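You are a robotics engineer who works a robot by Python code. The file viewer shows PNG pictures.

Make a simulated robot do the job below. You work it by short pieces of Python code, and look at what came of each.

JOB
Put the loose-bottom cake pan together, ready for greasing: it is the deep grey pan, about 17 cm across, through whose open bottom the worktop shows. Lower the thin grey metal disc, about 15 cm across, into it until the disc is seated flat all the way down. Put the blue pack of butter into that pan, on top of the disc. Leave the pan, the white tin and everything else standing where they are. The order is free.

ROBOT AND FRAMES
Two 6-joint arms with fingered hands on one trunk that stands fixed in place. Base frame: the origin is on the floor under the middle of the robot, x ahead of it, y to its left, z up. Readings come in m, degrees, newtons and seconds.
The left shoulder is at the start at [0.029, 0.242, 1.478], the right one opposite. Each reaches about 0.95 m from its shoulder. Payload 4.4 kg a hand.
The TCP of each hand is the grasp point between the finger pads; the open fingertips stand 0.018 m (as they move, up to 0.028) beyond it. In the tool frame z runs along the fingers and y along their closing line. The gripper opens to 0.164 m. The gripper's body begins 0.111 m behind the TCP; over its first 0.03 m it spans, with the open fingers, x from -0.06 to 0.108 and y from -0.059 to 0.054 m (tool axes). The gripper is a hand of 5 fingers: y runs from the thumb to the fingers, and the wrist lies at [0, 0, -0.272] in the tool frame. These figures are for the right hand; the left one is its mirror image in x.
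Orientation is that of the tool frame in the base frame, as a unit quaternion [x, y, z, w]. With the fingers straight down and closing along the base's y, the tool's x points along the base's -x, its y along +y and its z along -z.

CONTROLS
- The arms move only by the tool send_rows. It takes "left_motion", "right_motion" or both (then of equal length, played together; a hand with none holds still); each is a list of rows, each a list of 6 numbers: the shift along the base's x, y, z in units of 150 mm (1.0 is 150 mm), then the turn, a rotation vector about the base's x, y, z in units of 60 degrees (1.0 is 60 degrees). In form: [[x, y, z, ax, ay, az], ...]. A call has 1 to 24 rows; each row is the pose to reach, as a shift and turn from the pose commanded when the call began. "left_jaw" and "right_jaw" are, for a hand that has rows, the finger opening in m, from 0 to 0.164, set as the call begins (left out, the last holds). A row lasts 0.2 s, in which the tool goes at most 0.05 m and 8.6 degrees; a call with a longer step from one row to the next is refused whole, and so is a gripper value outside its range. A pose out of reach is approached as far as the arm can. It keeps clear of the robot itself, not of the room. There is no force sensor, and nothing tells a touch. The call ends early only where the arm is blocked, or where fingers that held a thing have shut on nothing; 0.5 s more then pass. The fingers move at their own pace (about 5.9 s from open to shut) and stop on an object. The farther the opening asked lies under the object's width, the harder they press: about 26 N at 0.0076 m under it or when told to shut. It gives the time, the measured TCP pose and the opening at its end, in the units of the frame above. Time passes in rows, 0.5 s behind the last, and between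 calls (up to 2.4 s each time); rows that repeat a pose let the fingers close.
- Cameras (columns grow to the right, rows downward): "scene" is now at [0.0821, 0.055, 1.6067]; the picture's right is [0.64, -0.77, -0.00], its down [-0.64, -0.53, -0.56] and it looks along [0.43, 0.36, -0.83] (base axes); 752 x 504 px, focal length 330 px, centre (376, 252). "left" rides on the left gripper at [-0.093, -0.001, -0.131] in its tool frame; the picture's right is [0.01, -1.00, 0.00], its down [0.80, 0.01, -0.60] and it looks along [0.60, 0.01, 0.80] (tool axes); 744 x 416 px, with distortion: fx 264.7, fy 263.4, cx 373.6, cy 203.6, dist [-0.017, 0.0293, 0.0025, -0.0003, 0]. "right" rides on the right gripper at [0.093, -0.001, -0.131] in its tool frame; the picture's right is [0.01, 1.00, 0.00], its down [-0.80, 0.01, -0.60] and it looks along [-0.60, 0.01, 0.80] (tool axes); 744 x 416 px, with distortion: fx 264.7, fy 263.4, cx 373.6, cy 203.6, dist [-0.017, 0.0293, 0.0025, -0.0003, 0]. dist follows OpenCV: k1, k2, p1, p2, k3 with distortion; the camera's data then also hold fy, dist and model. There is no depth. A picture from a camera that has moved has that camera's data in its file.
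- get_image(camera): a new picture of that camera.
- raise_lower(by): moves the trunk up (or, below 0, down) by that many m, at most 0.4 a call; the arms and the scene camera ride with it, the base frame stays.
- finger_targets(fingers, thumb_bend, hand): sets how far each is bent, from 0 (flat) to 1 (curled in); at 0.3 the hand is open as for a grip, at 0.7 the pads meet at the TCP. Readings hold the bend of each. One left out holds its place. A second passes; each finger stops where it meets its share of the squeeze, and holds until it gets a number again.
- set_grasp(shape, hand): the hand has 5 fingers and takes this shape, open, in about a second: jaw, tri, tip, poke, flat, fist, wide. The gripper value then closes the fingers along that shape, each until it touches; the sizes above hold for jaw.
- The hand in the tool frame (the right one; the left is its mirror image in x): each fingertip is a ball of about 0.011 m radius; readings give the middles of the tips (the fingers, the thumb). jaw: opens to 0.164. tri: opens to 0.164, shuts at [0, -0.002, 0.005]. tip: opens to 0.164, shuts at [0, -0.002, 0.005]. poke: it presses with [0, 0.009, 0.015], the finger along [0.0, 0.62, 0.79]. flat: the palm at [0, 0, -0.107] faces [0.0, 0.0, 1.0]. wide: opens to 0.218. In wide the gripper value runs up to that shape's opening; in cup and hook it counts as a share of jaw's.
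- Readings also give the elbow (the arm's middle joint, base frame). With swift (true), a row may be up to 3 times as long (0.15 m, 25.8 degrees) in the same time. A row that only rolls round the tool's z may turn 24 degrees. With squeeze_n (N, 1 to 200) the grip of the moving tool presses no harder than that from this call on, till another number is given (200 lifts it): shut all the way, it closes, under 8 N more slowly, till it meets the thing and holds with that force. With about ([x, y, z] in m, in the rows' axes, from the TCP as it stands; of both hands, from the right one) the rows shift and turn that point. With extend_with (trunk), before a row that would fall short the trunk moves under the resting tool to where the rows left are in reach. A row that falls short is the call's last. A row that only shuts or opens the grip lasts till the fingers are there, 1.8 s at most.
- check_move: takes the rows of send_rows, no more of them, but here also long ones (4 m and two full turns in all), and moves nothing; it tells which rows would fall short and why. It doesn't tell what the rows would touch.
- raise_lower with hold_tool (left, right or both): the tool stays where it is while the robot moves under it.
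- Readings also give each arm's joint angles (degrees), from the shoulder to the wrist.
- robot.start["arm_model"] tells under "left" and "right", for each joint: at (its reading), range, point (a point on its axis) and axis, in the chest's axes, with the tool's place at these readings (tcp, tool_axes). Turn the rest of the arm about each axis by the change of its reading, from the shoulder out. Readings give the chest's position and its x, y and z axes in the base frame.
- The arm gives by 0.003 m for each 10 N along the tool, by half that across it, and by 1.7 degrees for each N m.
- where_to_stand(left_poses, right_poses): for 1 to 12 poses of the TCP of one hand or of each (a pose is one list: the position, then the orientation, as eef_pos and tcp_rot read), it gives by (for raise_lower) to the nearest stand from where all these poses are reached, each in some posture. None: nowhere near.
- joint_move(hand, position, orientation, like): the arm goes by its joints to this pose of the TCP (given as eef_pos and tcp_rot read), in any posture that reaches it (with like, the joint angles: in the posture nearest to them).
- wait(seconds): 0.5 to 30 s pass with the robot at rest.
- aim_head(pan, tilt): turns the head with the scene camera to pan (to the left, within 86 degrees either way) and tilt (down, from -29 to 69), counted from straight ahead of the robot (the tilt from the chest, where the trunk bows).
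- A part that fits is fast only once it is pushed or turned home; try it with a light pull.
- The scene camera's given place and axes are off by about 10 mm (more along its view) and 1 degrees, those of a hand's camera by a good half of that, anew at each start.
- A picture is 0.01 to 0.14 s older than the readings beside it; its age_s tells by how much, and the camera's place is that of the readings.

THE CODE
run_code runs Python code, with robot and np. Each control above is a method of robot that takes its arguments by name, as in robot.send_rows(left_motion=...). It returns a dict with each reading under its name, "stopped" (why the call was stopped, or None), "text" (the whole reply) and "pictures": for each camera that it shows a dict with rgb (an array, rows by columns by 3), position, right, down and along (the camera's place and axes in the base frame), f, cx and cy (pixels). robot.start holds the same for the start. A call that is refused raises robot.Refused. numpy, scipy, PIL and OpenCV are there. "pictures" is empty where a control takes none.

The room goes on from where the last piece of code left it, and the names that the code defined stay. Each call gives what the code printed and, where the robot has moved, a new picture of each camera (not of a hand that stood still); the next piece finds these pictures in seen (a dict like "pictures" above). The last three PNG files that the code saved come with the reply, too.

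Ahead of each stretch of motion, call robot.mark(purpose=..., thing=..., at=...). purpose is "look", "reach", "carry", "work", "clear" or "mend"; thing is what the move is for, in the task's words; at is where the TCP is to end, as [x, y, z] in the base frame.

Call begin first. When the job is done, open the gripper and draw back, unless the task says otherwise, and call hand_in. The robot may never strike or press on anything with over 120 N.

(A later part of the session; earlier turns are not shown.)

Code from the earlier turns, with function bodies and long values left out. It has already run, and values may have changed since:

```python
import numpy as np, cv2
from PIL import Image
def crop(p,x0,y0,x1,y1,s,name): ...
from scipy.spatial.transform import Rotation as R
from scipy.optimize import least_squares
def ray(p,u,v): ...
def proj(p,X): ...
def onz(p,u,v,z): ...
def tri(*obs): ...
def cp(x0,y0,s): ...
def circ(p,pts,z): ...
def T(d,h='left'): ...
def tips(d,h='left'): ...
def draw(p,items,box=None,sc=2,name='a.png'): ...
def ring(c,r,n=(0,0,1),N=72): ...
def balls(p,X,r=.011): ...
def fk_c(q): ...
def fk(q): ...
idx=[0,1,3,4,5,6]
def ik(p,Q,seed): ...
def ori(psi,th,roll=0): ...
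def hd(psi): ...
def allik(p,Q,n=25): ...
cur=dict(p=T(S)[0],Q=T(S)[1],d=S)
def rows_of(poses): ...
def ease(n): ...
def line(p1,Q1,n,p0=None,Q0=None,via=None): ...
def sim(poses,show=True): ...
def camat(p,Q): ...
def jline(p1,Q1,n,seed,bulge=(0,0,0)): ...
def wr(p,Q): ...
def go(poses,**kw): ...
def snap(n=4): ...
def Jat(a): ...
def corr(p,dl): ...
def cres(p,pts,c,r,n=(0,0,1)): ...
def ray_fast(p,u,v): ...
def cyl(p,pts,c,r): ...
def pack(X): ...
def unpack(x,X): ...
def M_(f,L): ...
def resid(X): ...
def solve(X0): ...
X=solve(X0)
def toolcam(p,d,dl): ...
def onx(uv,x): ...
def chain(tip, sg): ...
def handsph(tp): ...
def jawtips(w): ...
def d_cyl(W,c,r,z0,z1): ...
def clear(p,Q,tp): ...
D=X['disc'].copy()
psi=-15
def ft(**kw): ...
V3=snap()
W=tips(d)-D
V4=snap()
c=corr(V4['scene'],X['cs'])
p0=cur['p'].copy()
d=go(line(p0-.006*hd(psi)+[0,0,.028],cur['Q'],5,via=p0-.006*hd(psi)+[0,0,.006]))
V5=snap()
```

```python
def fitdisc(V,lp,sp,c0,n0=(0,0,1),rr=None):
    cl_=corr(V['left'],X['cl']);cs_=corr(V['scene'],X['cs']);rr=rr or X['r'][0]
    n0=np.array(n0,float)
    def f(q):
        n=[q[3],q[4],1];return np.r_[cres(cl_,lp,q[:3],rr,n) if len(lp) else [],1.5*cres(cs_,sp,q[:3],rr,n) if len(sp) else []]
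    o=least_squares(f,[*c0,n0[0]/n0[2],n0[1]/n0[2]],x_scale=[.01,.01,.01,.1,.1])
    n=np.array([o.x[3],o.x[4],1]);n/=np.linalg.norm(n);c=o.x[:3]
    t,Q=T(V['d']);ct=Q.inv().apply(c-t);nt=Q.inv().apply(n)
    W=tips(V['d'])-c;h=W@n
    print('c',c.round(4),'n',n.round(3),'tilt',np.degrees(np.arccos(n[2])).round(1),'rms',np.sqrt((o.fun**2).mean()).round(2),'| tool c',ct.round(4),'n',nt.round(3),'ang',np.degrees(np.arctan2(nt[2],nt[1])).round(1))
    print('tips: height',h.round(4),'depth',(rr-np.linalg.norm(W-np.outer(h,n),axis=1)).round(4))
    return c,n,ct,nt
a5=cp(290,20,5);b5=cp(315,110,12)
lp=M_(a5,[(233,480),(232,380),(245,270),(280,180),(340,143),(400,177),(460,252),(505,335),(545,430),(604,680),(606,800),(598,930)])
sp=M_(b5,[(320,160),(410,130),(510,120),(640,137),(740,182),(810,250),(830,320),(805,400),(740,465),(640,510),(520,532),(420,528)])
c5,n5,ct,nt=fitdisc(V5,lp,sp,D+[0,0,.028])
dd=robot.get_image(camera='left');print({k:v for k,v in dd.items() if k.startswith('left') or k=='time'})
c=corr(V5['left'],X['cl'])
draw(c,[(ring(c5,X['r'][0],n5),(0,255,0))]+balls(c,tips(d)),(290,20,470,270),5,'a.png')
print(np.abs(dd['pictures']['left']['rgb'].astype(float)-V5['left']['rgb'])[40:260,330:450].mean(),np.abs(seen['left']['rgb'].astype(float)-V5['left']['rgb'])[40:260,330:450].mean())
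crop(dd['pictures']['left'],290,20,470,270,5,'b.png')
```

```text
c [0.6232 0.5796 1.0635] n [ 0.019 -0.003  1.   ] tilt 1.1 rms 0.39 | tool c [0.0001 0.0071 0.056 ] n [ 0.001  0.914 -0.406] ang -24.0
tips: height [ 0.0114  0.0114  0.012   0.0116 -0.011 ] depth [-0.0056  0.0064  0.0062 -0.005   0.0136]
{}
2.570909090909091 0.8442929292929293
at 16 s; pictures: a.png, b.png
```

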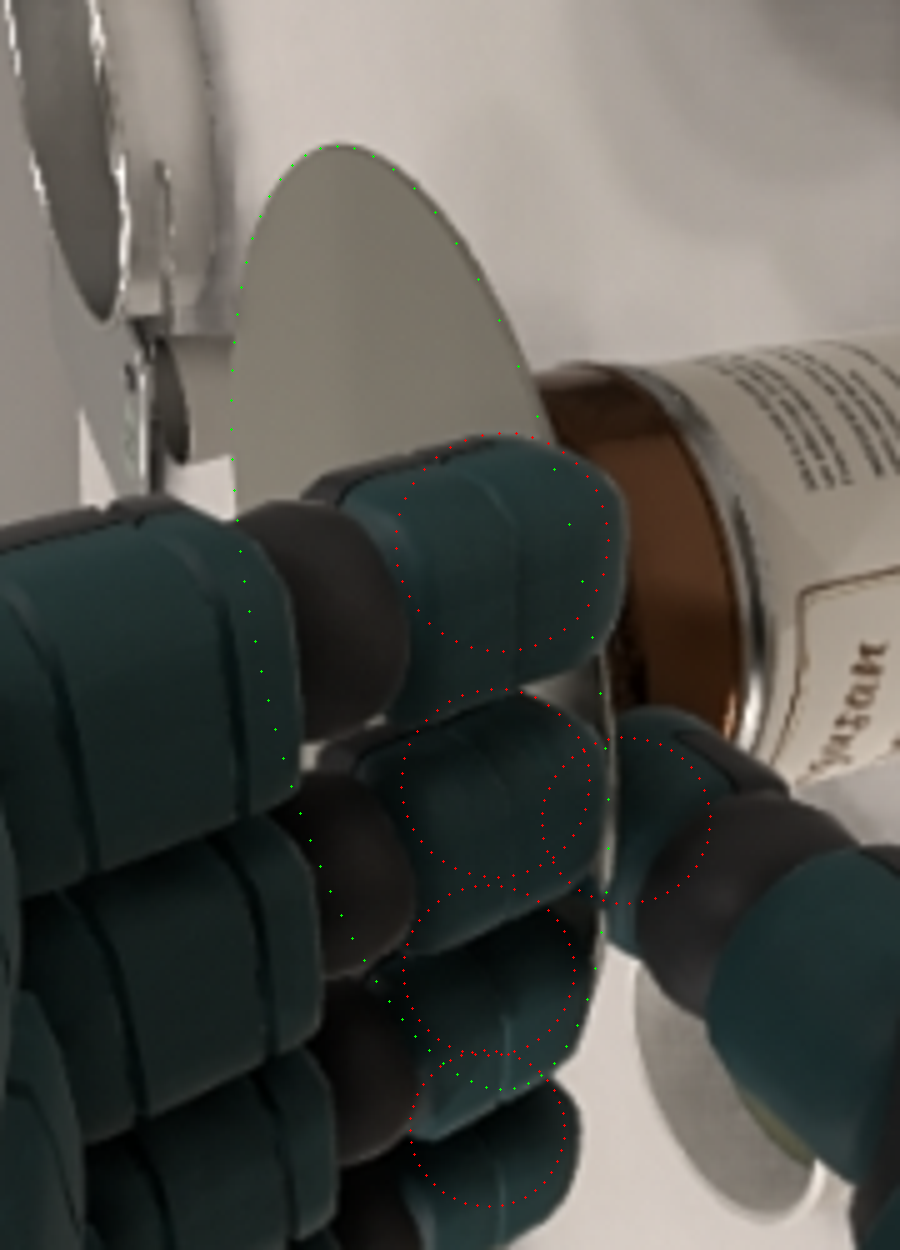

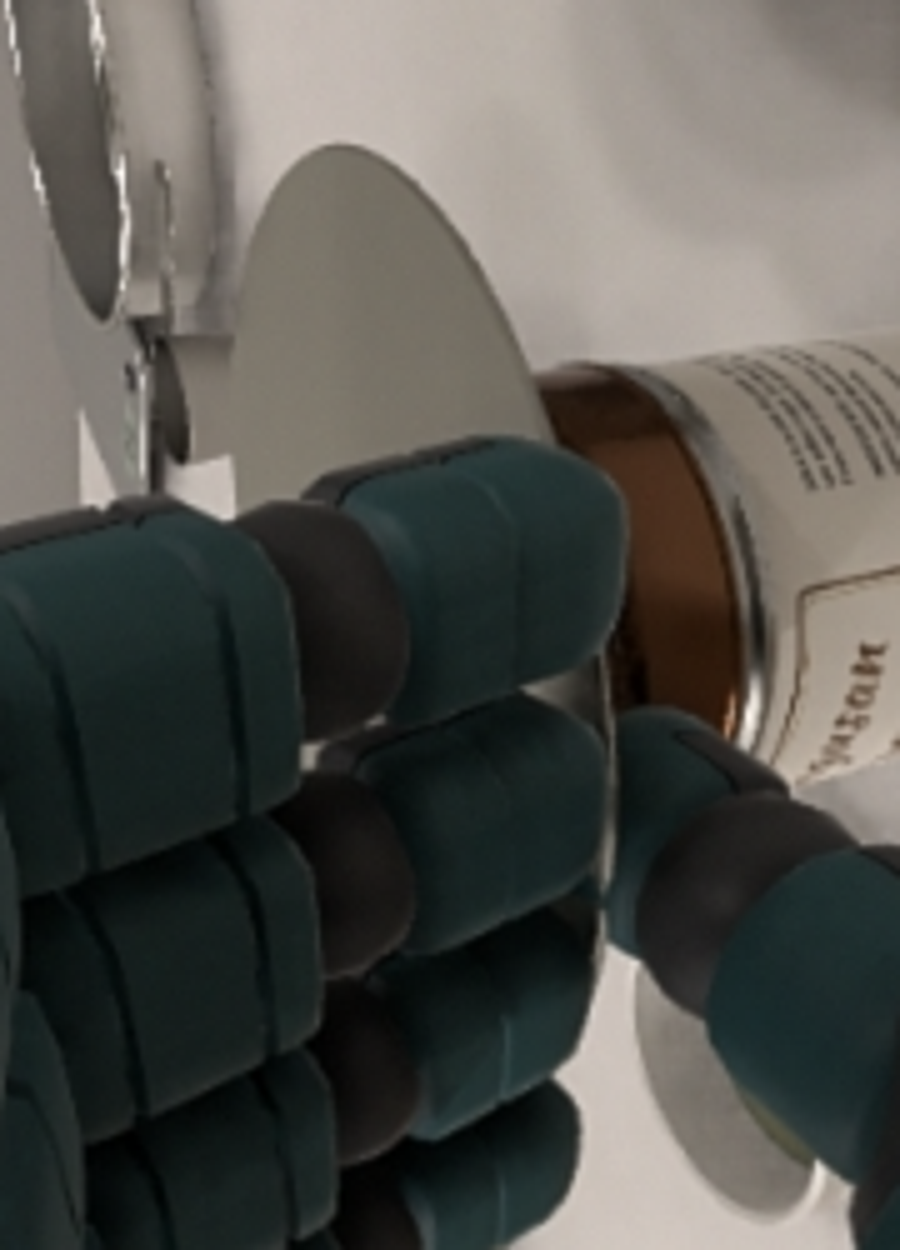

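```python
tp=np.array(cur['d']['left_fingertips'])
print('pin',[onx((508,223),x) for x in (-.015,-.018)],'dip',onx(a5(765,905),0),'model pip',chain(tp[4],-1)[8])
PC=np.array([*X['pan'],0]);ZT=X['zt'][0];ZR=ZT+X['H'][0];rr=X['r'][0];RI=.0757
def d_pan(W,pc=None):
    pc=PC if pc is None else pc
    rho=np.linalg.norm(W[:,:2]-pc[:2],axis=1)
    def box(r0,r1,z0,z1):
        a=np.maximum(r0-rho,rho-r1);b=np.maximum(z0-W[:,2],W[:,2]-z1)
        return np.hypot(np.maximum(a,0),np.maximum(b,0))+np.minimum(np.maximum(a,b),0)
    return np.minimum(box(RI,RI+.002,ZT,ZR),box(RI,.0855,ZR-.004,ZR+.001))
def place(psi,th_,s_,zlow):
    Q=ori(psi,th_+np.degrees(np.arctan2(-nt[2],nt[1])))
    c=PC+s_*hd(psi)+[0,0,zlow+rr*np.sin(np.radians(th_))]
    return c-Q.apply(ct),Q
for th_ in [32,34,36,38,40,42]:
    sm_=np.sin(np.radians(th_))*np.sqrt(RI**2-rr**2)
    p,Q=place(-30,th_,.8*sm_,ZT+.002);H=handsph(tp);W=p+Q.apply(H[:,:3]);dp=d_pan(W)-H[:,3]
    print(th_,'smax',sm_.round(4),'low edge',(.8*sm_+rr*np.cos(np.radians(th_))).round(4),'fingers',dp[:56].min().round(4),'thumb',dp[56:].min().round(4),p.round(4))
ph,Qh=place(-30,37,.009,ZR+.004)
p1=cur['p']+[-.004,-.018,.014]
pathA=line(p1,cur['Q'],3)
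n=14;tt=ease(n);via=np.array([.575,.47,1.135]);rv=(Qh*cur['Q'].inv()).as_rotvec()
pathB=[((1-t)**2*p1+2*t*(1-t)*via+t*t*ph,ori(-15-15*t,25+36*t**1.4)) for t in tt]
sim(pathA+pathB)
for p,Q in pathA+pathB:
    E=np.concatenate([ring(p+Q.apply(ct),k*rr,Q.apply(nt)) for k in (1,.7,.4)]);H=handsph(tp);W=p+Q.apply(H[:,:3])
    print(d_cyl(E,X['tin'],.042,.9,1.038).min().round(3),(d_cyl(W,X['tin'],.042,.9,1.038)-H[:,3]).min().round(3),d_pan(E).min().round(3))
```

```text
pin [array([-0.015 , -0.0611, -0.051 ]), array([-0.018 , -0.0588, -0.0544])] dip [ 0.     -0.0418 -0.0125] model pip [ 0.0003     -0.060212   -0.05178903  0.0155    ]
32 smax 0.011 low edge 0.0705 fingers 0.008 thumb -0.011 [0.6404 0.3962 0.9935]
34 smax 0.0116 low edge 0.0697 fingers 0.0113 thumb -0.0059 [0.6421 0.3952 0.9969]
36 smax 0.0122 low edge 0.0687 fingers 0.0147 thumb -0.0007 [0.6438 0.3941 1.0002]
38 smax 0.0128 low edge 0.0676 fingers 0.0182 thumb 0.0044 [0.6456 0.3931 1.0034]
40 smax 0.0134 low edge 0.0665 fingers 0.0217 thumb 0.0092 [0.6474 0.3921 1.0064]
42 smax 0.0139 low edge 0.0652 fingers 0.0251 thumb 0.0139 [0.6492 0.391  1.0094]
[0.571 0.588 1.085] [ -5.  59.   0.  76. -59.  30. 110.] 0.0 step 0.007 0.0
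[0.569 0.581 1.09 ] [ -7.  59.   0.  78. -60.  29. 112.] 0.0 step 0.01 0.0
[0.568 0.576 1.095] [ -7.  60.   0.  80. -61.  28. 114.] 0.0 step 0.007 0.0
[0.569 0.567 1.098] [ -7.  60.   0.  82. -63.  28. 117.] 0.0 step 0.009 0.8
[0.57  0.556 1.101] [ -7.  60.   0.  84. -68.  28. 121.] 0.0 step 0.012 1.2
[0.572 0.542 1.105] [ -7.  61.   0.  86. -73.  29. 127.] 0.0 step 0.014 1.8
[0.575 0.527 1.108] [ -6.  61.   0.  88. -80.  31. 134.] 0.0 step 0.016 2.3
[0.579 0.511 1.11 ] [ -4.  61.   0.  90. -87.  35. 141.] 0.0 step 0.017 2.8
[0.584 0.494 1.111] [ -2.  60.   0.  91. -94.  39. 147.] 0.0 step 0.018 3.3
[0.59  0.477 1.111] [   1.   58.    0.   92. -100.   45.  151.] 0.0 step 0.018 3.6
[0.598 0.461 1.108] [   5.   55.    0.   92. -105.   52.  154.] 0.0 step 0.018 3.9
[0.606 0.446 1.104] [   9.   52.    0.   91. -110.   59.  155.] 0.0 step 0.018 4.0
[0.615 0.432 1.099] [  13.   49.    0.   90. -114.   66.  156.] 0.0 step 0.017 3.9
[0.623 0.419 1.094] [  17.   46.    0.   88. -119.   71.  156.] 0.0 step 0.016 3.7
[0.631 0.409 1.088] [  21.   43.    0.   85. -123.   76.  155.] 0.0 step 0.014 3.3
[0.638 0.401 1.083] [  24.   40.    0.   83. -126.   80.  154.] 0.0 step 0.012 2.8
[0.644 0.394 1.078] [  26.   38.    0.   81. -129.   82.  153.] 0.0 step 0.01 2.2
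every row is in reach
left fingertips at the last pose, as now bent (base frame): [[0.611, 0.362, 1.081], [0.626, 0.388, 1.081], [0.64, 0.412, 1.081], [0.654, 0.437, 1.081], [0.626, 0.404, 1.059]]
0.029 0.014 0.09
0.035 0.02 0.093
0.039 0.024 0.095
0.041 0.027 0.095
0.044 0.031 0.096
0.045 0.037 0.096
0.046 0.044 0.094
0.047 0.052 0.09
0.047 0.061 0.085
0.049 0.064 0.077
0.053 0.067 0.069
0.061 0.072 0.059
0.07 0.078 0.049
0.08 0.084 0.038
0.089 0.091 0.027
0.097 0.097 0.017
0.104 0.103 0.009
at 16 s; pictures: scene
```

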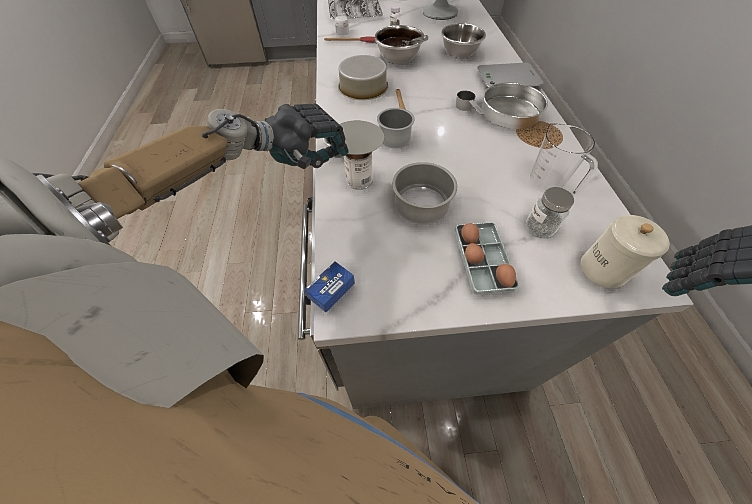

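```python
robot.mark(purpose='carry',thing='thin grey metal disc',at=[.644,.394,1.002])
d=go(pathA)
ch=np.array(d['left_fingertips'])-tp;print('change',ch[:4].mean(0).round(4),ch[4].round(4))
if np.linalg.norm(ch[:4].mean(0))<.0008:
    d=go(pathB)
V6=snap()
crop(V6['left'],290,0,570,270,4,'a.png')
crop(V6['scene'],365,125,470,230,10,'b.png')
```

```text
stopped None t 17.0 pos [0.5675 0.5753 1.0932] err [-0.0005 -0.0004 -0.0014] [-0.02  0.16 -0.05] w 0.0338 bend [0.76, 0.64] 
 tips [[-0.0431, -0.0033, -0.0043], [-0.0139, -0.0034, -0.004], [0.0151, -0.003, -0.0036], [0.0431, -0.0031, -0.0047], [0.0001, -0.0263, 0.003]] 
 q [-6.9, 59.5, 0.0, 79.6, -60.2, 27.9, 112.6]
change [0.0007 0.0055 0.004 ] [-0.0002  0.0007 -0.0034]
at 18 s; pictures: scene, left, a.png, b.png
```

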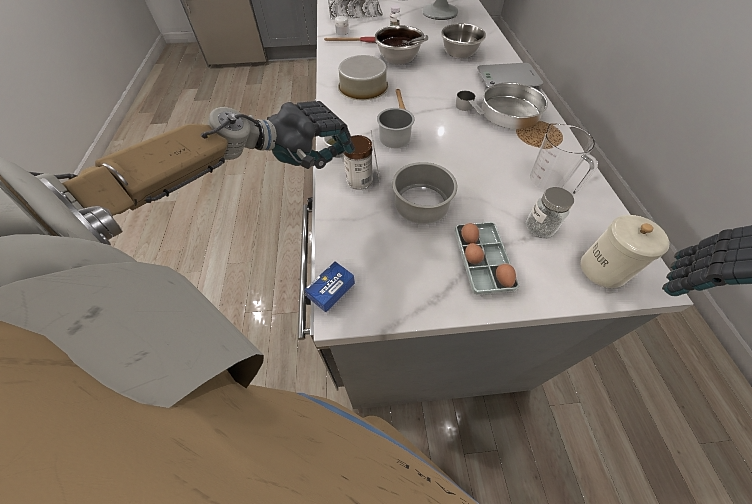

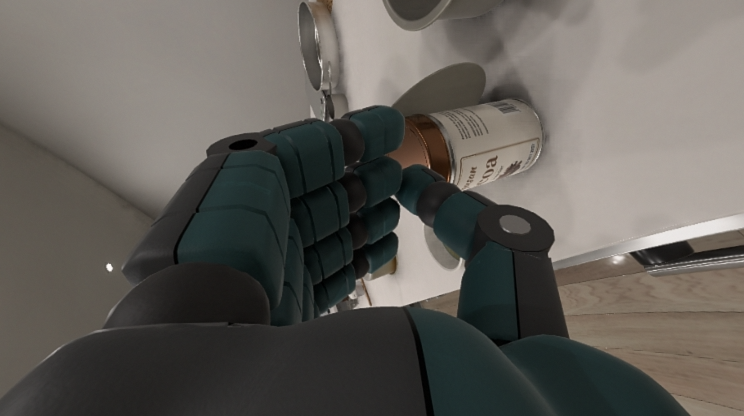

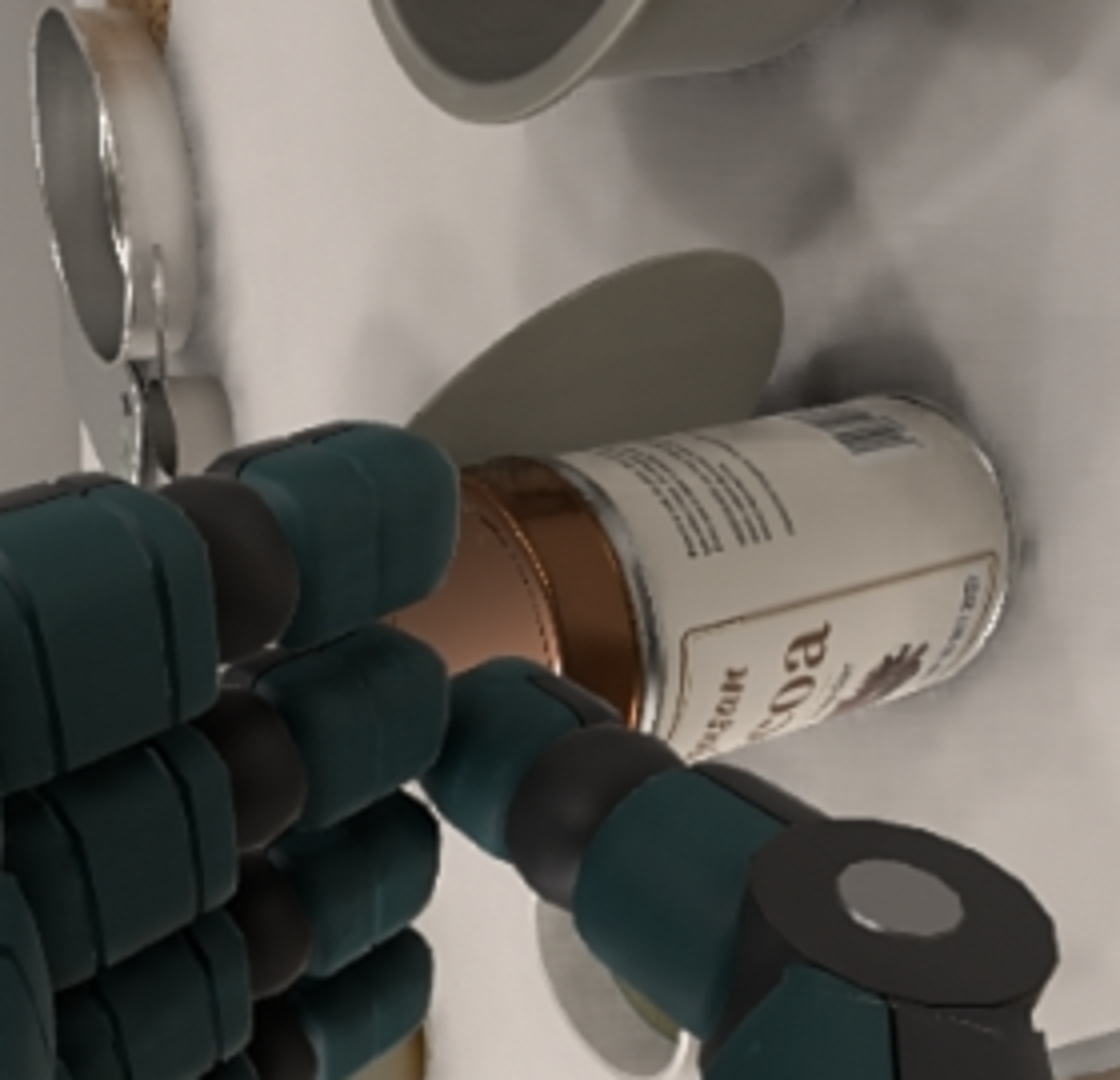

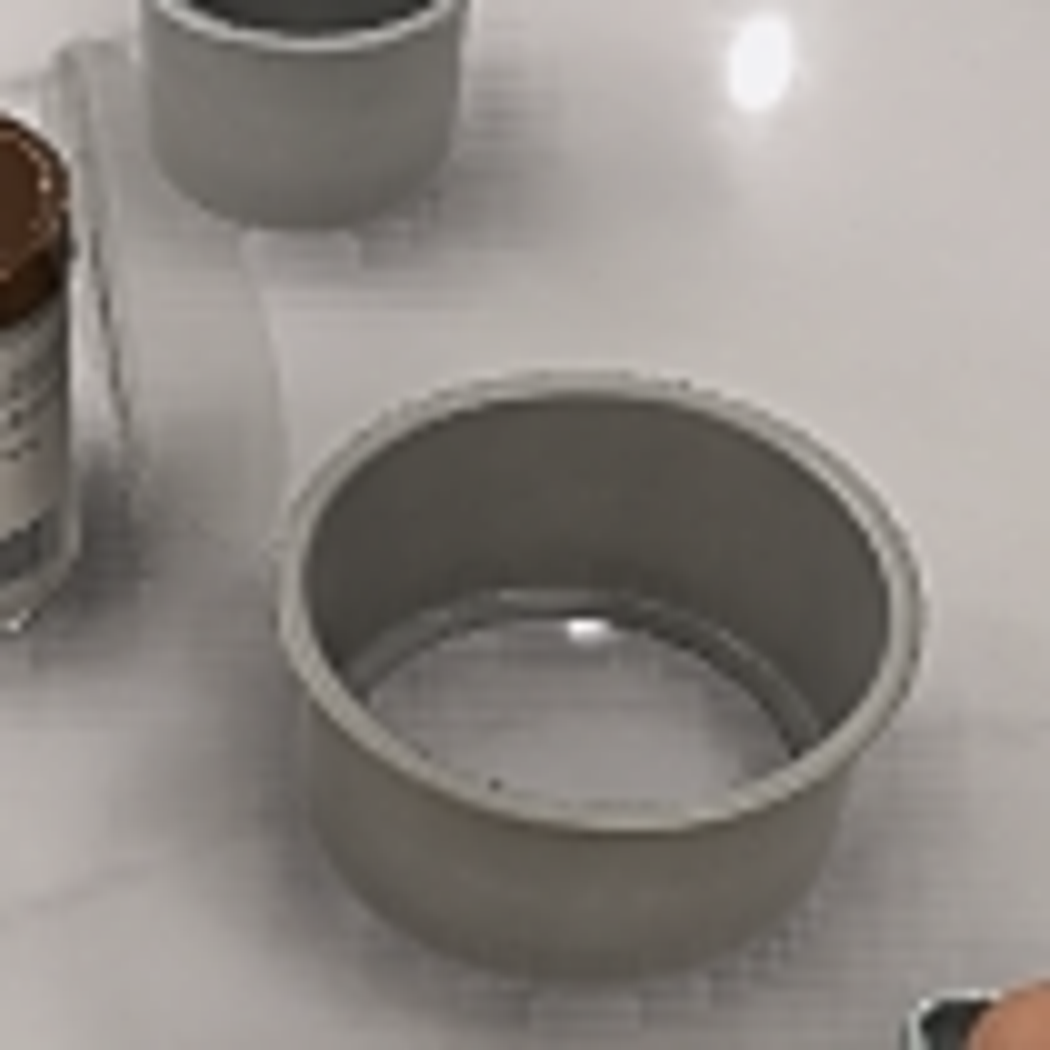

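```python
V7=snap(6)
crop(V7['left'],290,0,570,270,4,'a.png')
crop(V7['scene'],325,100,435,210,10,'b.png')
crop(seen['scene'],325,100,435,210,10,'c.png')
```

```text
at 18 s; pictures: a.png, b.png, c.png
```

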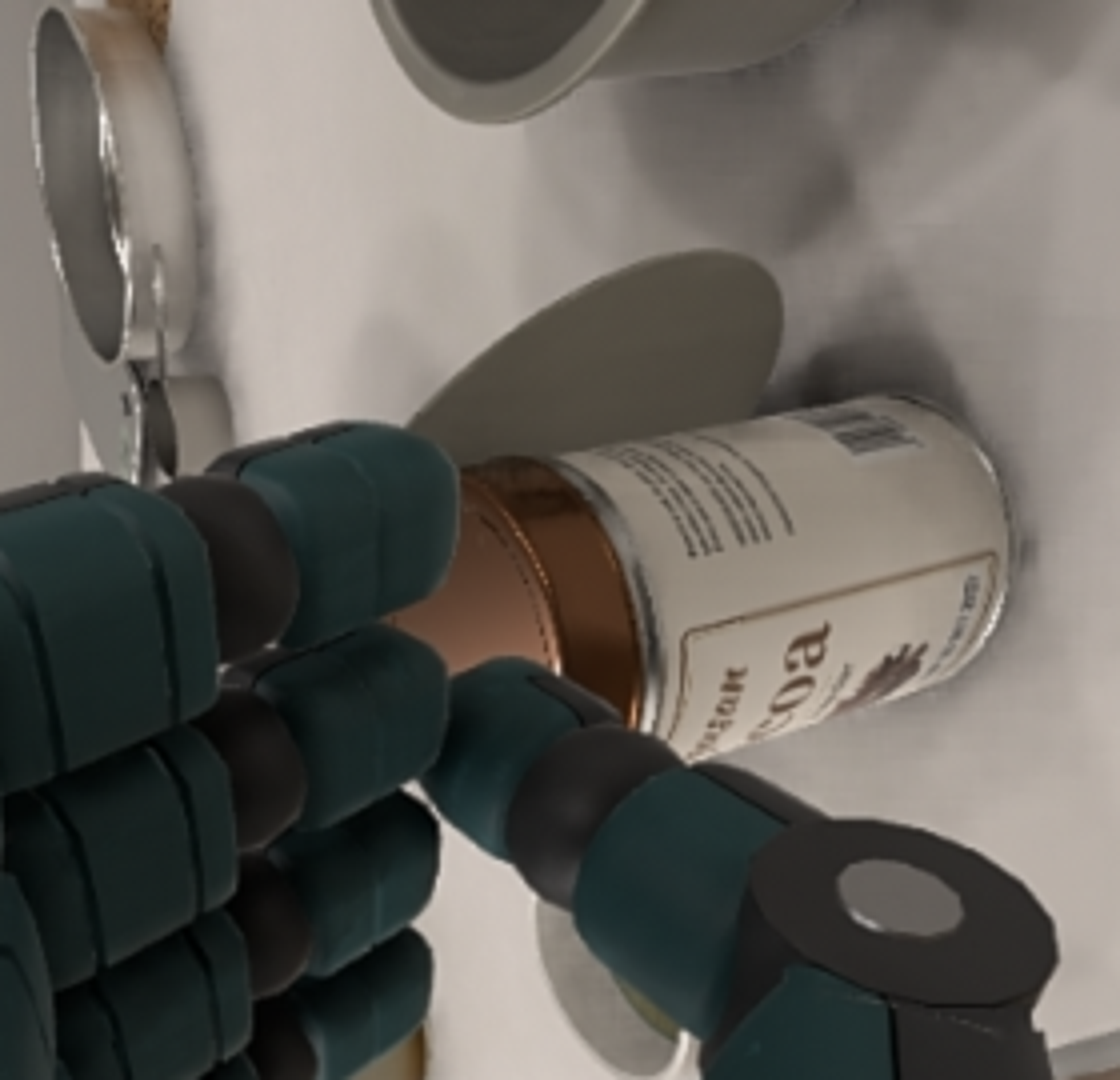

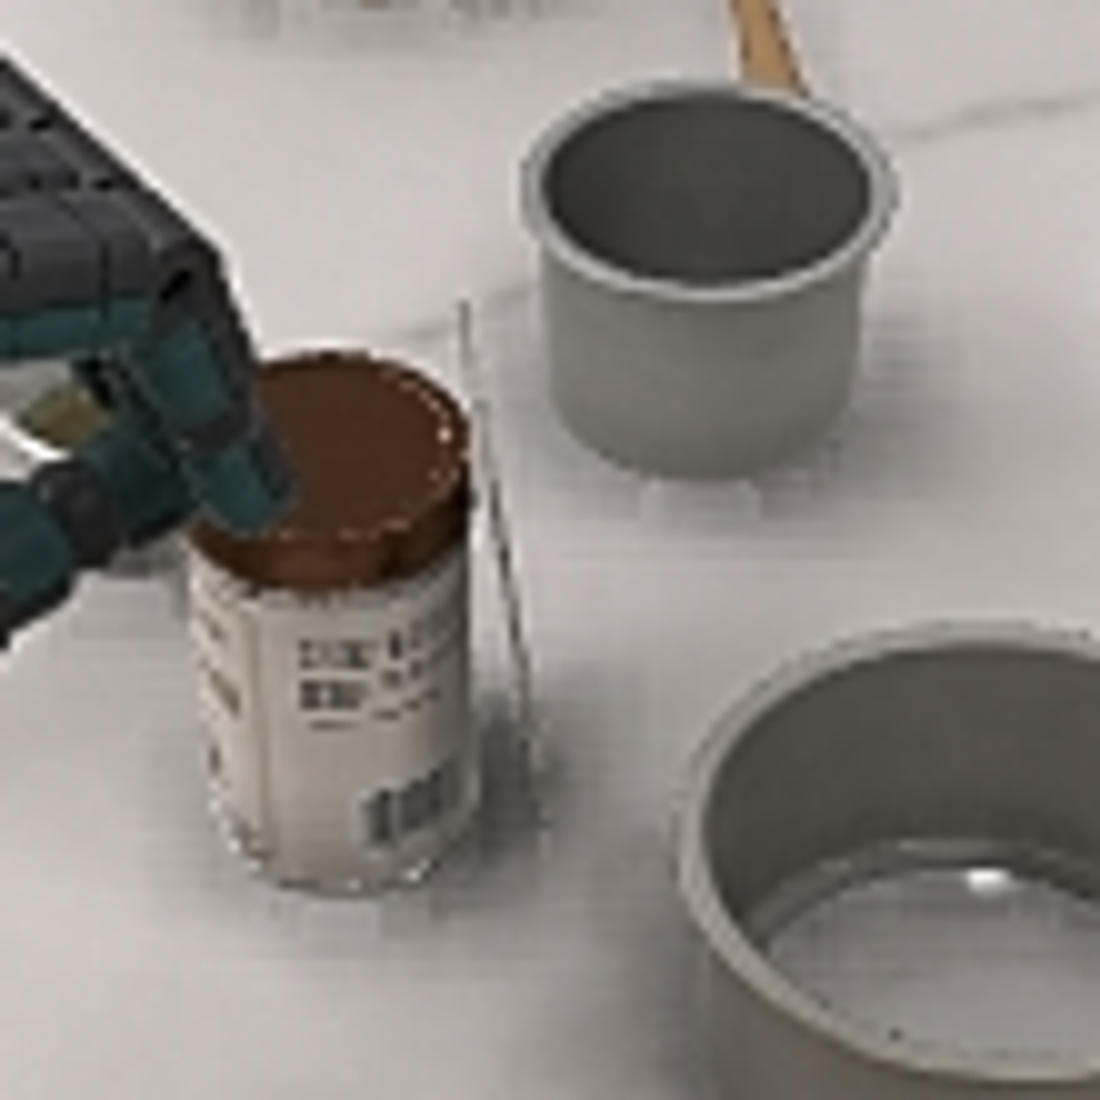

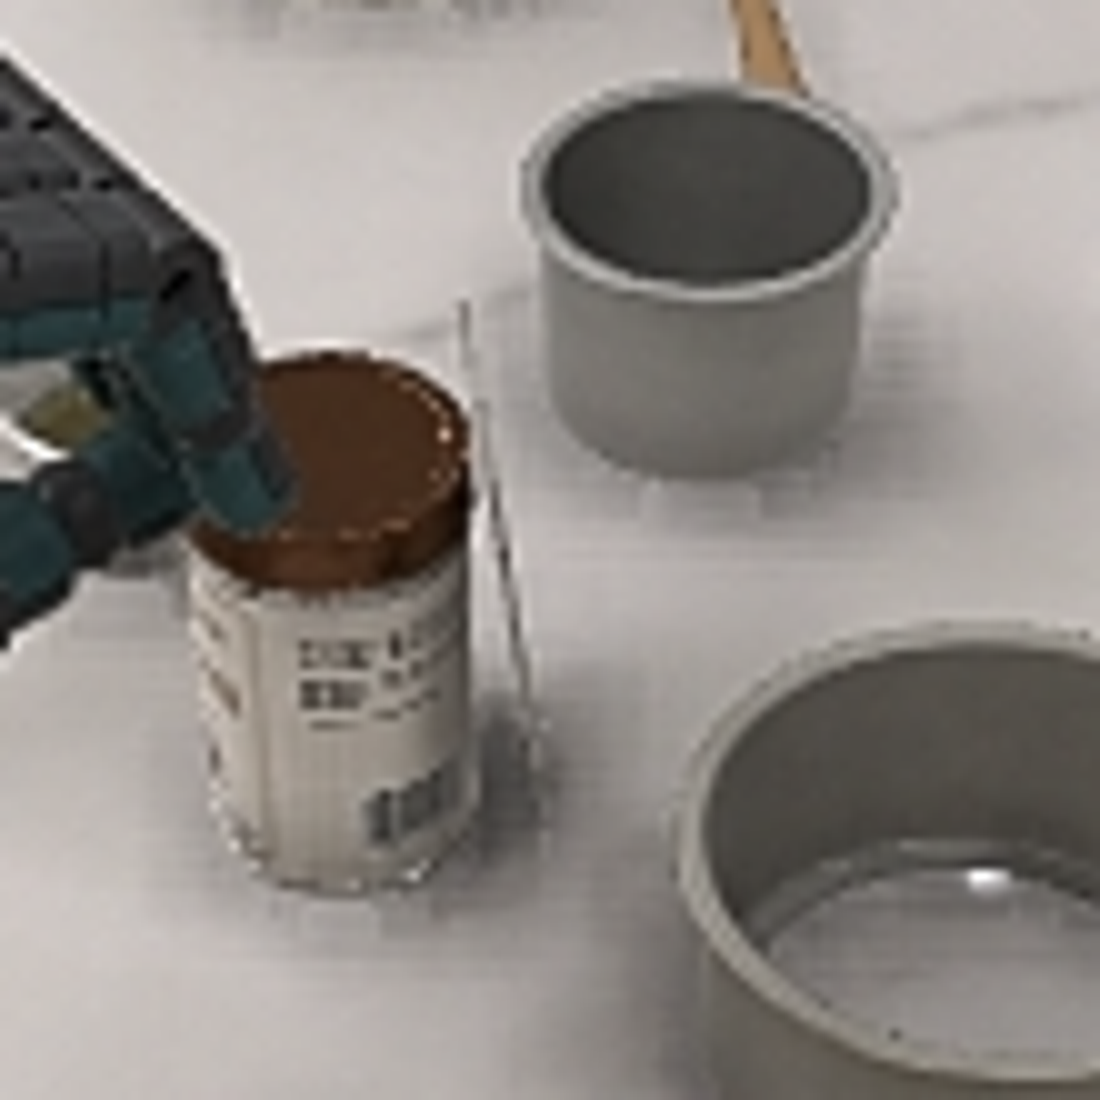

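```python
a7=cp(290,0,4);b7=cp(325,100,10)
lp=M_(a7,[(412,422),(455,372),(510,325),(580,282),(650,256),(710,248),(755,260),(780,290),(785,320),(775,370),(758,412)])
sp=M_(b7,[(463,303),(472,360),(490,470),(507,560),(522,660),(536,760),(545,830)])
cl_=corr(V7['left'],X['cl']);cs_=corr(V7['scene'],X['cs'])
def nvec(az,el): return np.array([np.cos(az)*np.cos(el),np.sin(az)*np.cos(el),np.sin(el)])
def f(q):
    n=nvec(q[3],q[4]);uv=proj(cs_,ring(q[:3],rr,n,360))
    return np.r_[cres(cl_,lp,q[:3],rr,n),[330*(ray(cs_,*u)[1]@n+(cs_['position']-q[:3])@n/1.0) for u in sp],300*(cs_['position']-q[:3])@n*.07,
       .5*(uv[:,1].min()-b7(463,298)[1]),.3*(uv[:,1].max()-b7(545,838)[1]),1000*(q[2]-rr*np.cos(q[4])-ZT)]
o=least_squares(f,[.66,.55,.982,np.radians(-45),.2],x_scale=[.01,.01,.01,.1,.1]);print(o.x[:3],np.degrees(o.x[3:]),o.fun.round(1))
DC=o.x[:3];DN=nvec(*o.x[3:])
lid=M_(b7,[(270,368),(340,350),(410,368),(455,405),(470,450),(445,500),(390,532),(330,540)])
print('lid',circ(cs_,lid,1.0375),'base',circ(cs_,M_(b7,[(225,835),(275,878),(345,893),(415,877),(465,835)]),ZT))
TC=circ(cs_,lid,1.0375)[0]
print('gap to lid',((ring([*TC[:2],1.0375],TC[2])-DC)@DN).max())
draw(cl_,[(ring(DC,rr,DN),(255,0,0)),(ring([*TC[:2],1.0375],TC[2]),(0,255,0))],(290,0,570,270),4,'a.png')
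draw(cs_,[(ring(DC,rr,DN),(255,0,0))],(325,100,435,210),10,'b.png')
df=np.abs(V6['left']['rgb'].astype(float)-V7['left']['rgb']).mean(2);Image.fromarray(np.clip(df*15,0,255).astype(np.uint8)[0:200,350:570]).resize((880,800)).save('c.png')
for nm,pts,z in [('small pan',M_(b7,[(522,190),(600,105),(710,82),(830,110),(898,190),(830,272),(710,298),(590,268)]),.985)]: print(nm,circ(cs_,pts,z))
```

```text
[0.66958835 0.55576239 0.98202199] [-43.59412861   6.25748665] [-1.7 -0.1  0.6  0.8  0.3 -0.  -0.4 -0.3 -0.   0.4  1.1  0.4  0.4  0.4
  0.7  0.6  0.3  0.1 -0.3 -0.2 -0.5 -0.8]
lid (array([0.6255, 0.579 , 0.0388]), np.float64(0.0021)) base (array([0.6249, 0.5798, 0.0385]), np.float64(0.0003))
gap to lid -0.00306419176084485
small pan (array([0.8462, 0.617 , 0.0572]), np.float64(0.002))
at 18 s; pictures: a.png, b.png, c.png
```

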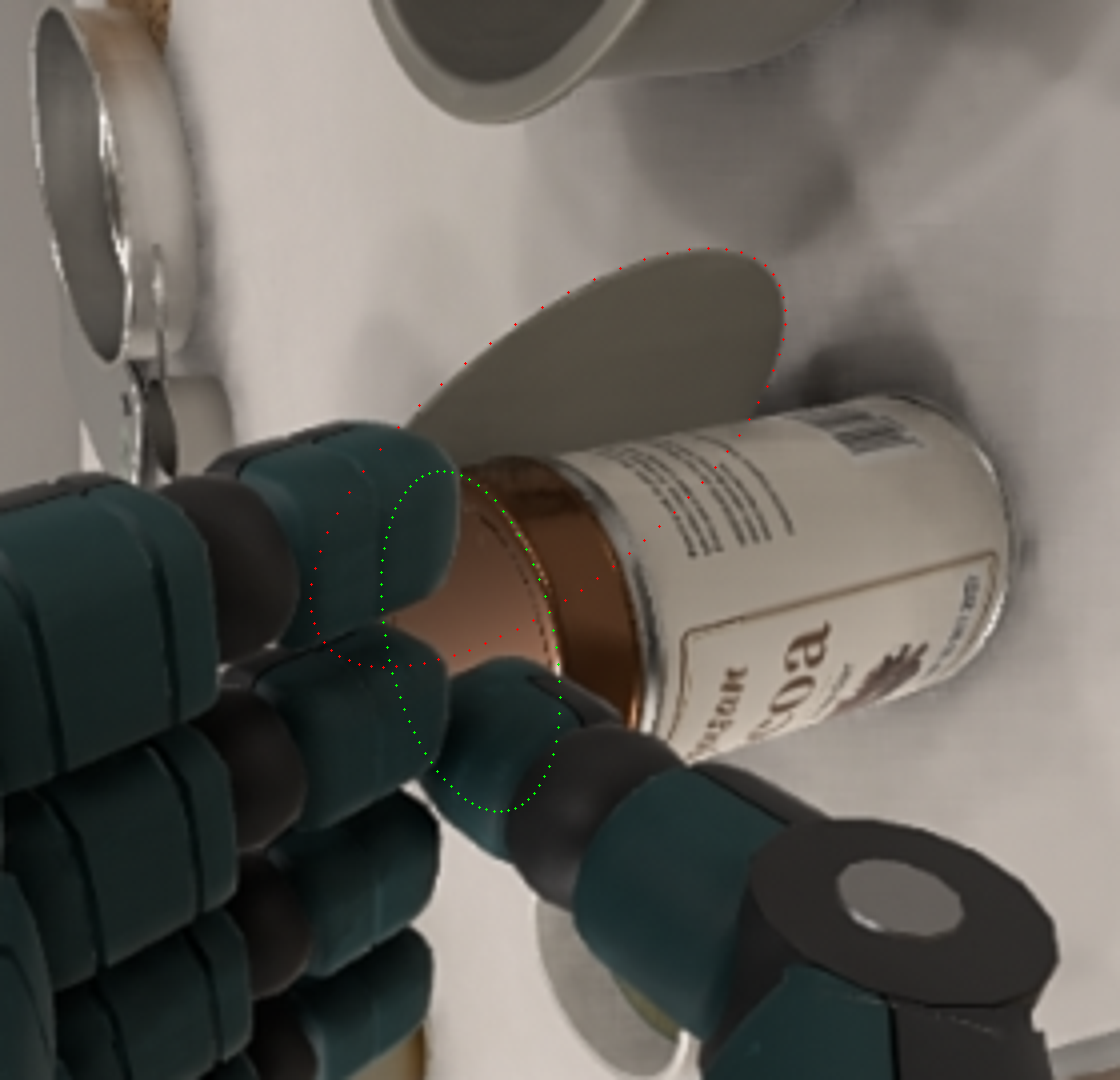

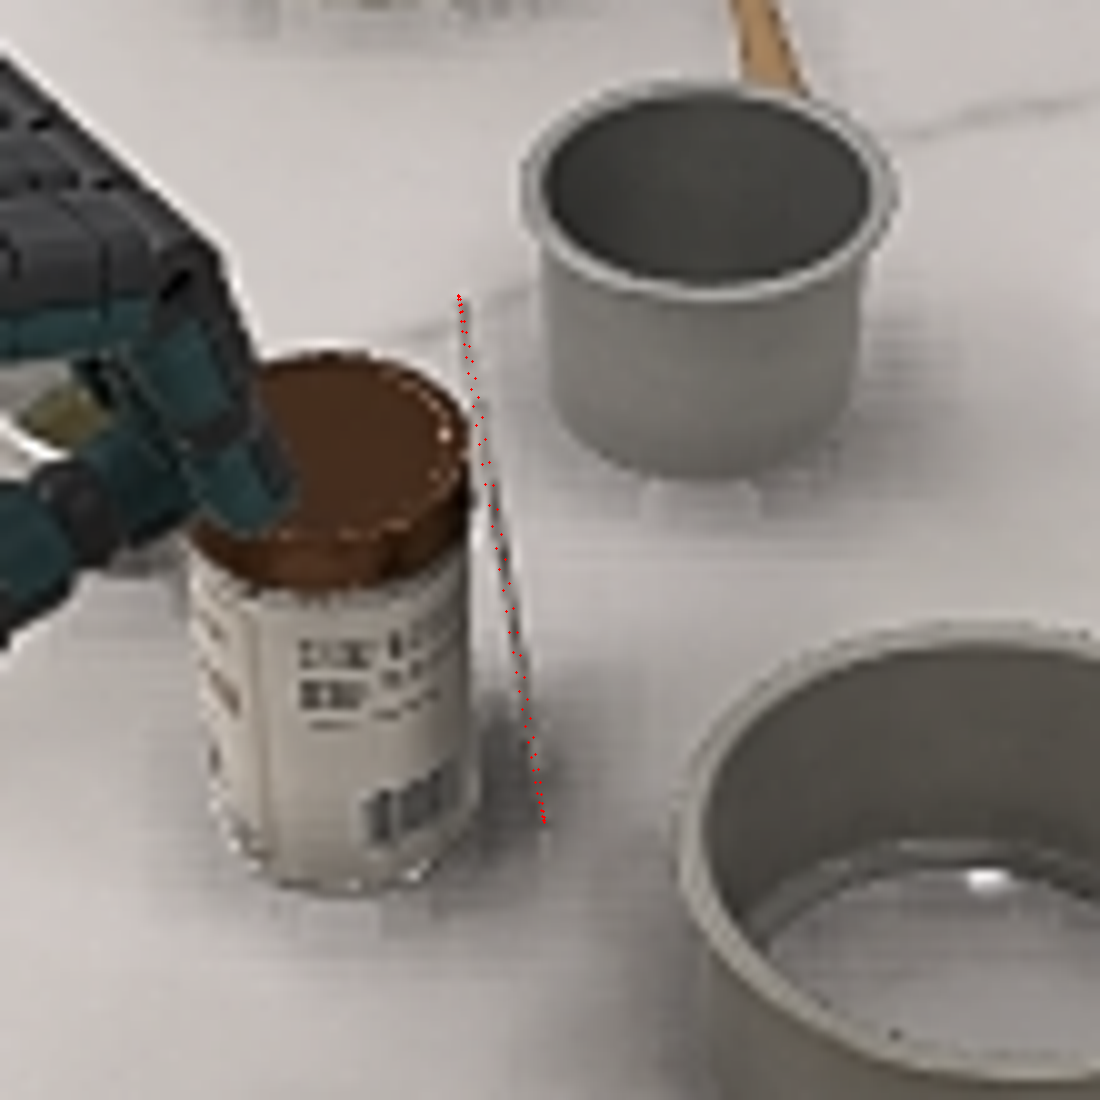

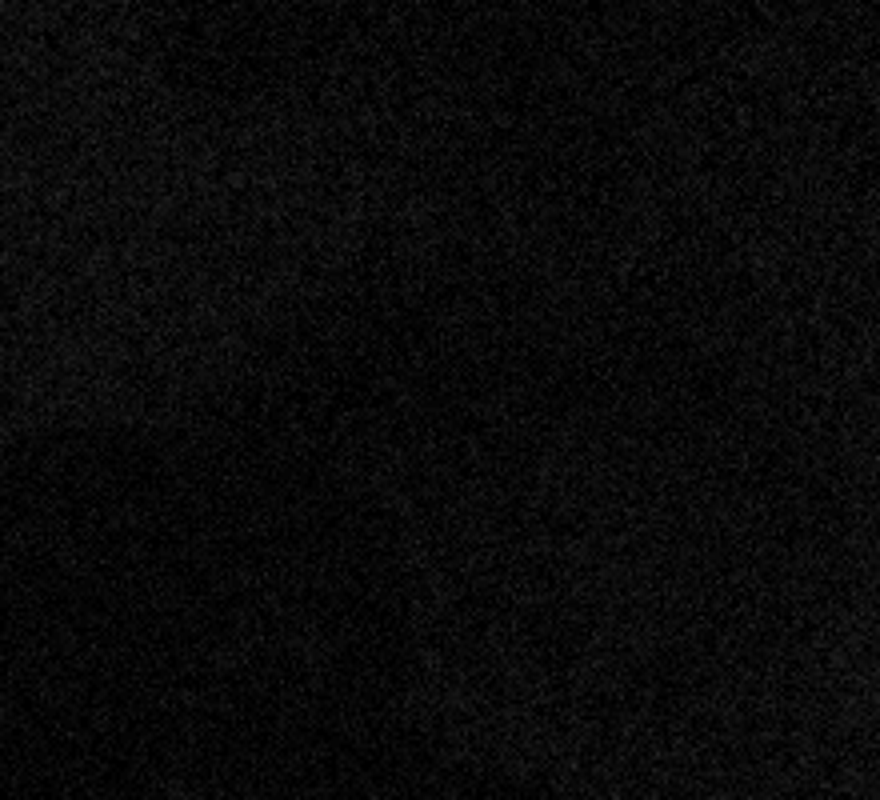

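```python
def ori2(psi,pitch,lean): return ori(psi,pitch)*R.from_euler('y',lean,degrees=True)
up=np.array([0,0,1.]);dup=up-DN*DN[2];dup/=np.linalg.norm(dup);top=DC+rr*dup;print(top)
for ps in [-44,-28]:
  for pit,ln in [(90,15),(90,20),(90,25),(85,15),(85,20),(80,15),(80,20)]:
    Q=ori2(ps,pit,ln)
    print(ps,pit,ln,Q.apply([0,0,1]).round(2),[ (lambda a:(a[0][idx].round(0).tolist(),round(a[1],3)))(ik(p,Q,[40,40,0,50,-130,80,120])) for p in (top+[0,0,.04],top+.03*hd(ps)-[0,0,.02])])
```

```text
[0.66384324 0.56123226 1.0543665 ]
-44 90 15 [ 0.18  0.19 -0.97] [([45.0, 39.0, 50.0, -156.0, 89.0, 124.0], np.float64(0.0)), ([49.0, 34.0, 36.0, -161.0, 79.0, 123.0], np.float64(0.0))]
-44 90 20 [ 0.24  0.25 -0.94] [([41.0, 39.0, 59.0, -158.0, 88.0, 127.0], np.float64(0.0)), ([44.0, 33.0, 47.0, -163.0, 79.0, 127.0], np.float64(0.0))]
-44 90 25 [ 0.29  0.3  -0.91] [([37.0, 38.0, 65.0, -162.0, 87.0, 130.0], np.float64(0.0)), ([39.0, 33.0, 55.0, -164.0, 78.0, 129.0], np.float64(0.007))]
-44 85 15 [ 0.24  0.13 -0.96] [([42.0, 41.0, 54.0, -150.0, 87.0, 125.0], np.float64(0.0)), ([46.0, 36.0, 41.0, -154.0, 78.0, 123.0], np.float64(0.0))]
-44 85 20 [ 0.3   0.19 -0.94] [([38.0, 41.0, 62.0, -152.0, 86.0, 129.0], np.float64(0.0)), ([40.0, 35.0, 51.0, -158.0, 77.0, 127.0], np.float64(0.0))]
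-44 80 15 [ 0.3   0.07 -0.95] [([40.0, 43.0, 56.0, -143.0, 85.0, 126.0], np.float64(0.0)), ([42.0, 38.0, 45.0, -148.0, 76.0, 124.0], np.float64(0.0))]
-44 80 20 [ 0.35  0.13 -0.93] [([35.0, 43.0, 64.0, -146.0, 83.0, 130.0], np.float64(0.0)), ([38.0, 37.0, 54.0, -152.0, 75.0, 128.0], np.float64(0.0))]
-28 90 15 [ 0.12  0.23 -0.97] [([49.0, 37.0, 46.0, -161.0, 91.0, 139.0], np.float64(0.0)), ([56.0, 33.0, 23.0, -164.0, 75.0, 137.0], np.float64(0.005))]
-28 90 20 [ 0.16  0.3  -0.94] [([44.0, 37.0, 54.0, -164.0, 91.0, 142.0], np.float64(0.003)), ([49.0, 33.0, 38.0, -164.0, 78.0, 140.0], np.float64(0.014))]
-28 90 25 [ 0.2   0.37 -0.91] [([40.0, 37.0, 61.0, -164.0, 90.0, 143.0], np.float64(0.013)), ([44.0, 34.0, 46.0, -164.0, 78.0, 141.0], np.float64(0.025))]
-28 85 15 [ 0.2   0.19 -0.96] [([44.0, 39.0, 52.0, -156.0, 89.0, 141.0], np.float64(0.0)), ([50.0, 34.0, 34.0, -160.0, 76.0, 139.0], np.float64(0.0))]
-28 85 20 [ 0.23  0.26 -0.94] [([41.0, 38.0, 59.0, -160.0, 89.0, 144.0], np.float64(0.0)), ([45.0, 33.0, 44.0, -164.0, 77.0, 143.0], np.float64(0.002))]
-28 80 15 [ 0.27  0.15 -0.95] [([40.0, 41.0, 58.0, -150.0, 87.0, 143.0], np.float64(0.0)), ([45.0, 36.0, 42.0, -155.0, 76.0, 140.0], np.float64(0.0))]
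-28 80 20 [ 0.3   0.23 -0.93] [([37.0, 40.0, 64.0, -155.0, 86.0, 147.0], np.float64(0.0)), ([41.0, 34.0, 50.0, -160.0, 76.0, 145.0], np.float64(0.0))]
at 18 s; pictures: none, as the robot has not moved
```

```python
ph=top+[0,0,.045];Qh=ori2(-38,82,15)
qa3,_=ik(cur['p'],cur['Q'],cur['d']['left_joint angles'])
path=line(ph,Qh,11,via=(cur['p']+ph)/2+[0,0,.02])
sim(path)
TIN=np.array([.6252,.5794])
def d_disc(W,c,n):
    h=(W-c)@n;rho=np.linalg.norm(W-c-np.outer(h,n),axis=1);return np.hypot(np.maximum(rho-rr,0),h)
def clr(p,Q,tp):
    H=handsph(tp);W=p+Q.apply(H[:,:3])
    return [float(v.round(4)) for v in ((d_disc(W,DC,DN)-H[:,3]).min(),(d_cyl(W,TIN,.0395,.9,1.0375)-H[:,3]).min(),(d_pan(W)-H[:,3]).min())]
cc=np.array([clr(p,Q,jawtips(.014)) for p,Q in path]);print(cc)
if cc.min()>.012:
    robot.mark(purpose='mend',thing='thin grey metal disc',at=[.685,.535,1.04])
    d=go(path,left_jaw=.014)
    F=[d['pictures']]+[robot.get_image(camera='scene')['pictures'] for i in range(3)]
    V8=snap()
    Image.fromarray(np.hstack([f['scene']['rgb'][100:210,335:405] for f in F if 'scene' in f])).resize((1400,550),Image.BICUBIC).save('a.png')
    crop(V8['left'],250,0,550,280,4,'b.png')
```

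```text
[0.573 0.575 1.097] [ -6.  61.   0.  81. -69.  30. 122.] 0.0 step 0.006 3.3
[0.581 0.574 1.1  ] [ -4.  61.   0.  81. -79.  33. 130.] 0.0 step 0.008 4.4
[0.589 0.573 1.103] [  0.  62.   0.  82. -89.  39. 137.] 0.0 step 0.009 5.5
[0.599 0.571 1.105] [  5.  61.   0.  81. -99.  46. 142.] 0.0 step 0.01 6.2
[0.61  0.569 1.107] [  10.   59.    0.   80. -107.   55.  145.] 0.0 step 0.011 6.7
[0.622 0.568 1.107] [  17.   56.    0.   77. -115.   65.  145.] 0.0 step 0.011 6.9
[0.632 0.566 1.107] [  23.   53.    0.   73. -123.   73.  143.] 0.0 step 0.011 6.7
[0.643 0.564 1.105] [  29.   50.    0.   69. -131.   79.  140.] 0.0 step 0.01 6.2
[0.651 0.563 1.103] [  34.   47.    0.   65. -138.   83.  137.] 0.0 step 0.009 5.5
[0.659 0.562 1.101] [  38.   44.    0.   60. -144.   86.  134.] 0.0 step 0.008 4.4
[0.664 0.561 1.099] [  41.   42.    0.   56. -148.   87.  132.] 0.0 step 0.006 3.3
every row is in reach
left fingertips at the last pose, as now bent (base frame): [[0.635, 0.529, 1.092], [0.651, 0.552, 1.099], [0.667, 0.574, 1.106], [0.683, 0.597, 1.114], [0.644, 0.577, 1.093]]
[[0.0768 0.0321 0.1395]
 [0.0723 0.0331 0.1371]
 [0.0669 0.0352 0.134 ]
 [0.061  0.0385 0.1303]
 [0.0548 0.0415 0.1259]
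 [0.0488 0.0438 0.1212]
 [0.0433 0.0451 0.1161]
 [0.0387 0.0456 0.1111]
 [0.0353 0.0454 0.1065]
 [0.033  0.0448 0.1026]
 [0.0318 0.0441 0.0997]]
stopped None t 20.2 pos [0.6634 0.5598 1.098 ] err [-0.0004 -0.0014 -0.0014] [-0.32 -0.11 -0.03] w 0.0135 bend [0.67, 0.67] 
 tips [[-0.0432, 0.0182, 0.007], [-0.0138, 0.018, 0.0068], [0.0133, 0.0185, 0.0069], [0.0425, 0.018, 0.0073], [-0.0004, -0.0216, 0.0029]] 
 q [40.6, 42.5, 0.0, 57.2, -147.7, 86.7, 132.7]
at 20 s; pictures: scene, left, a.png, b.png
```

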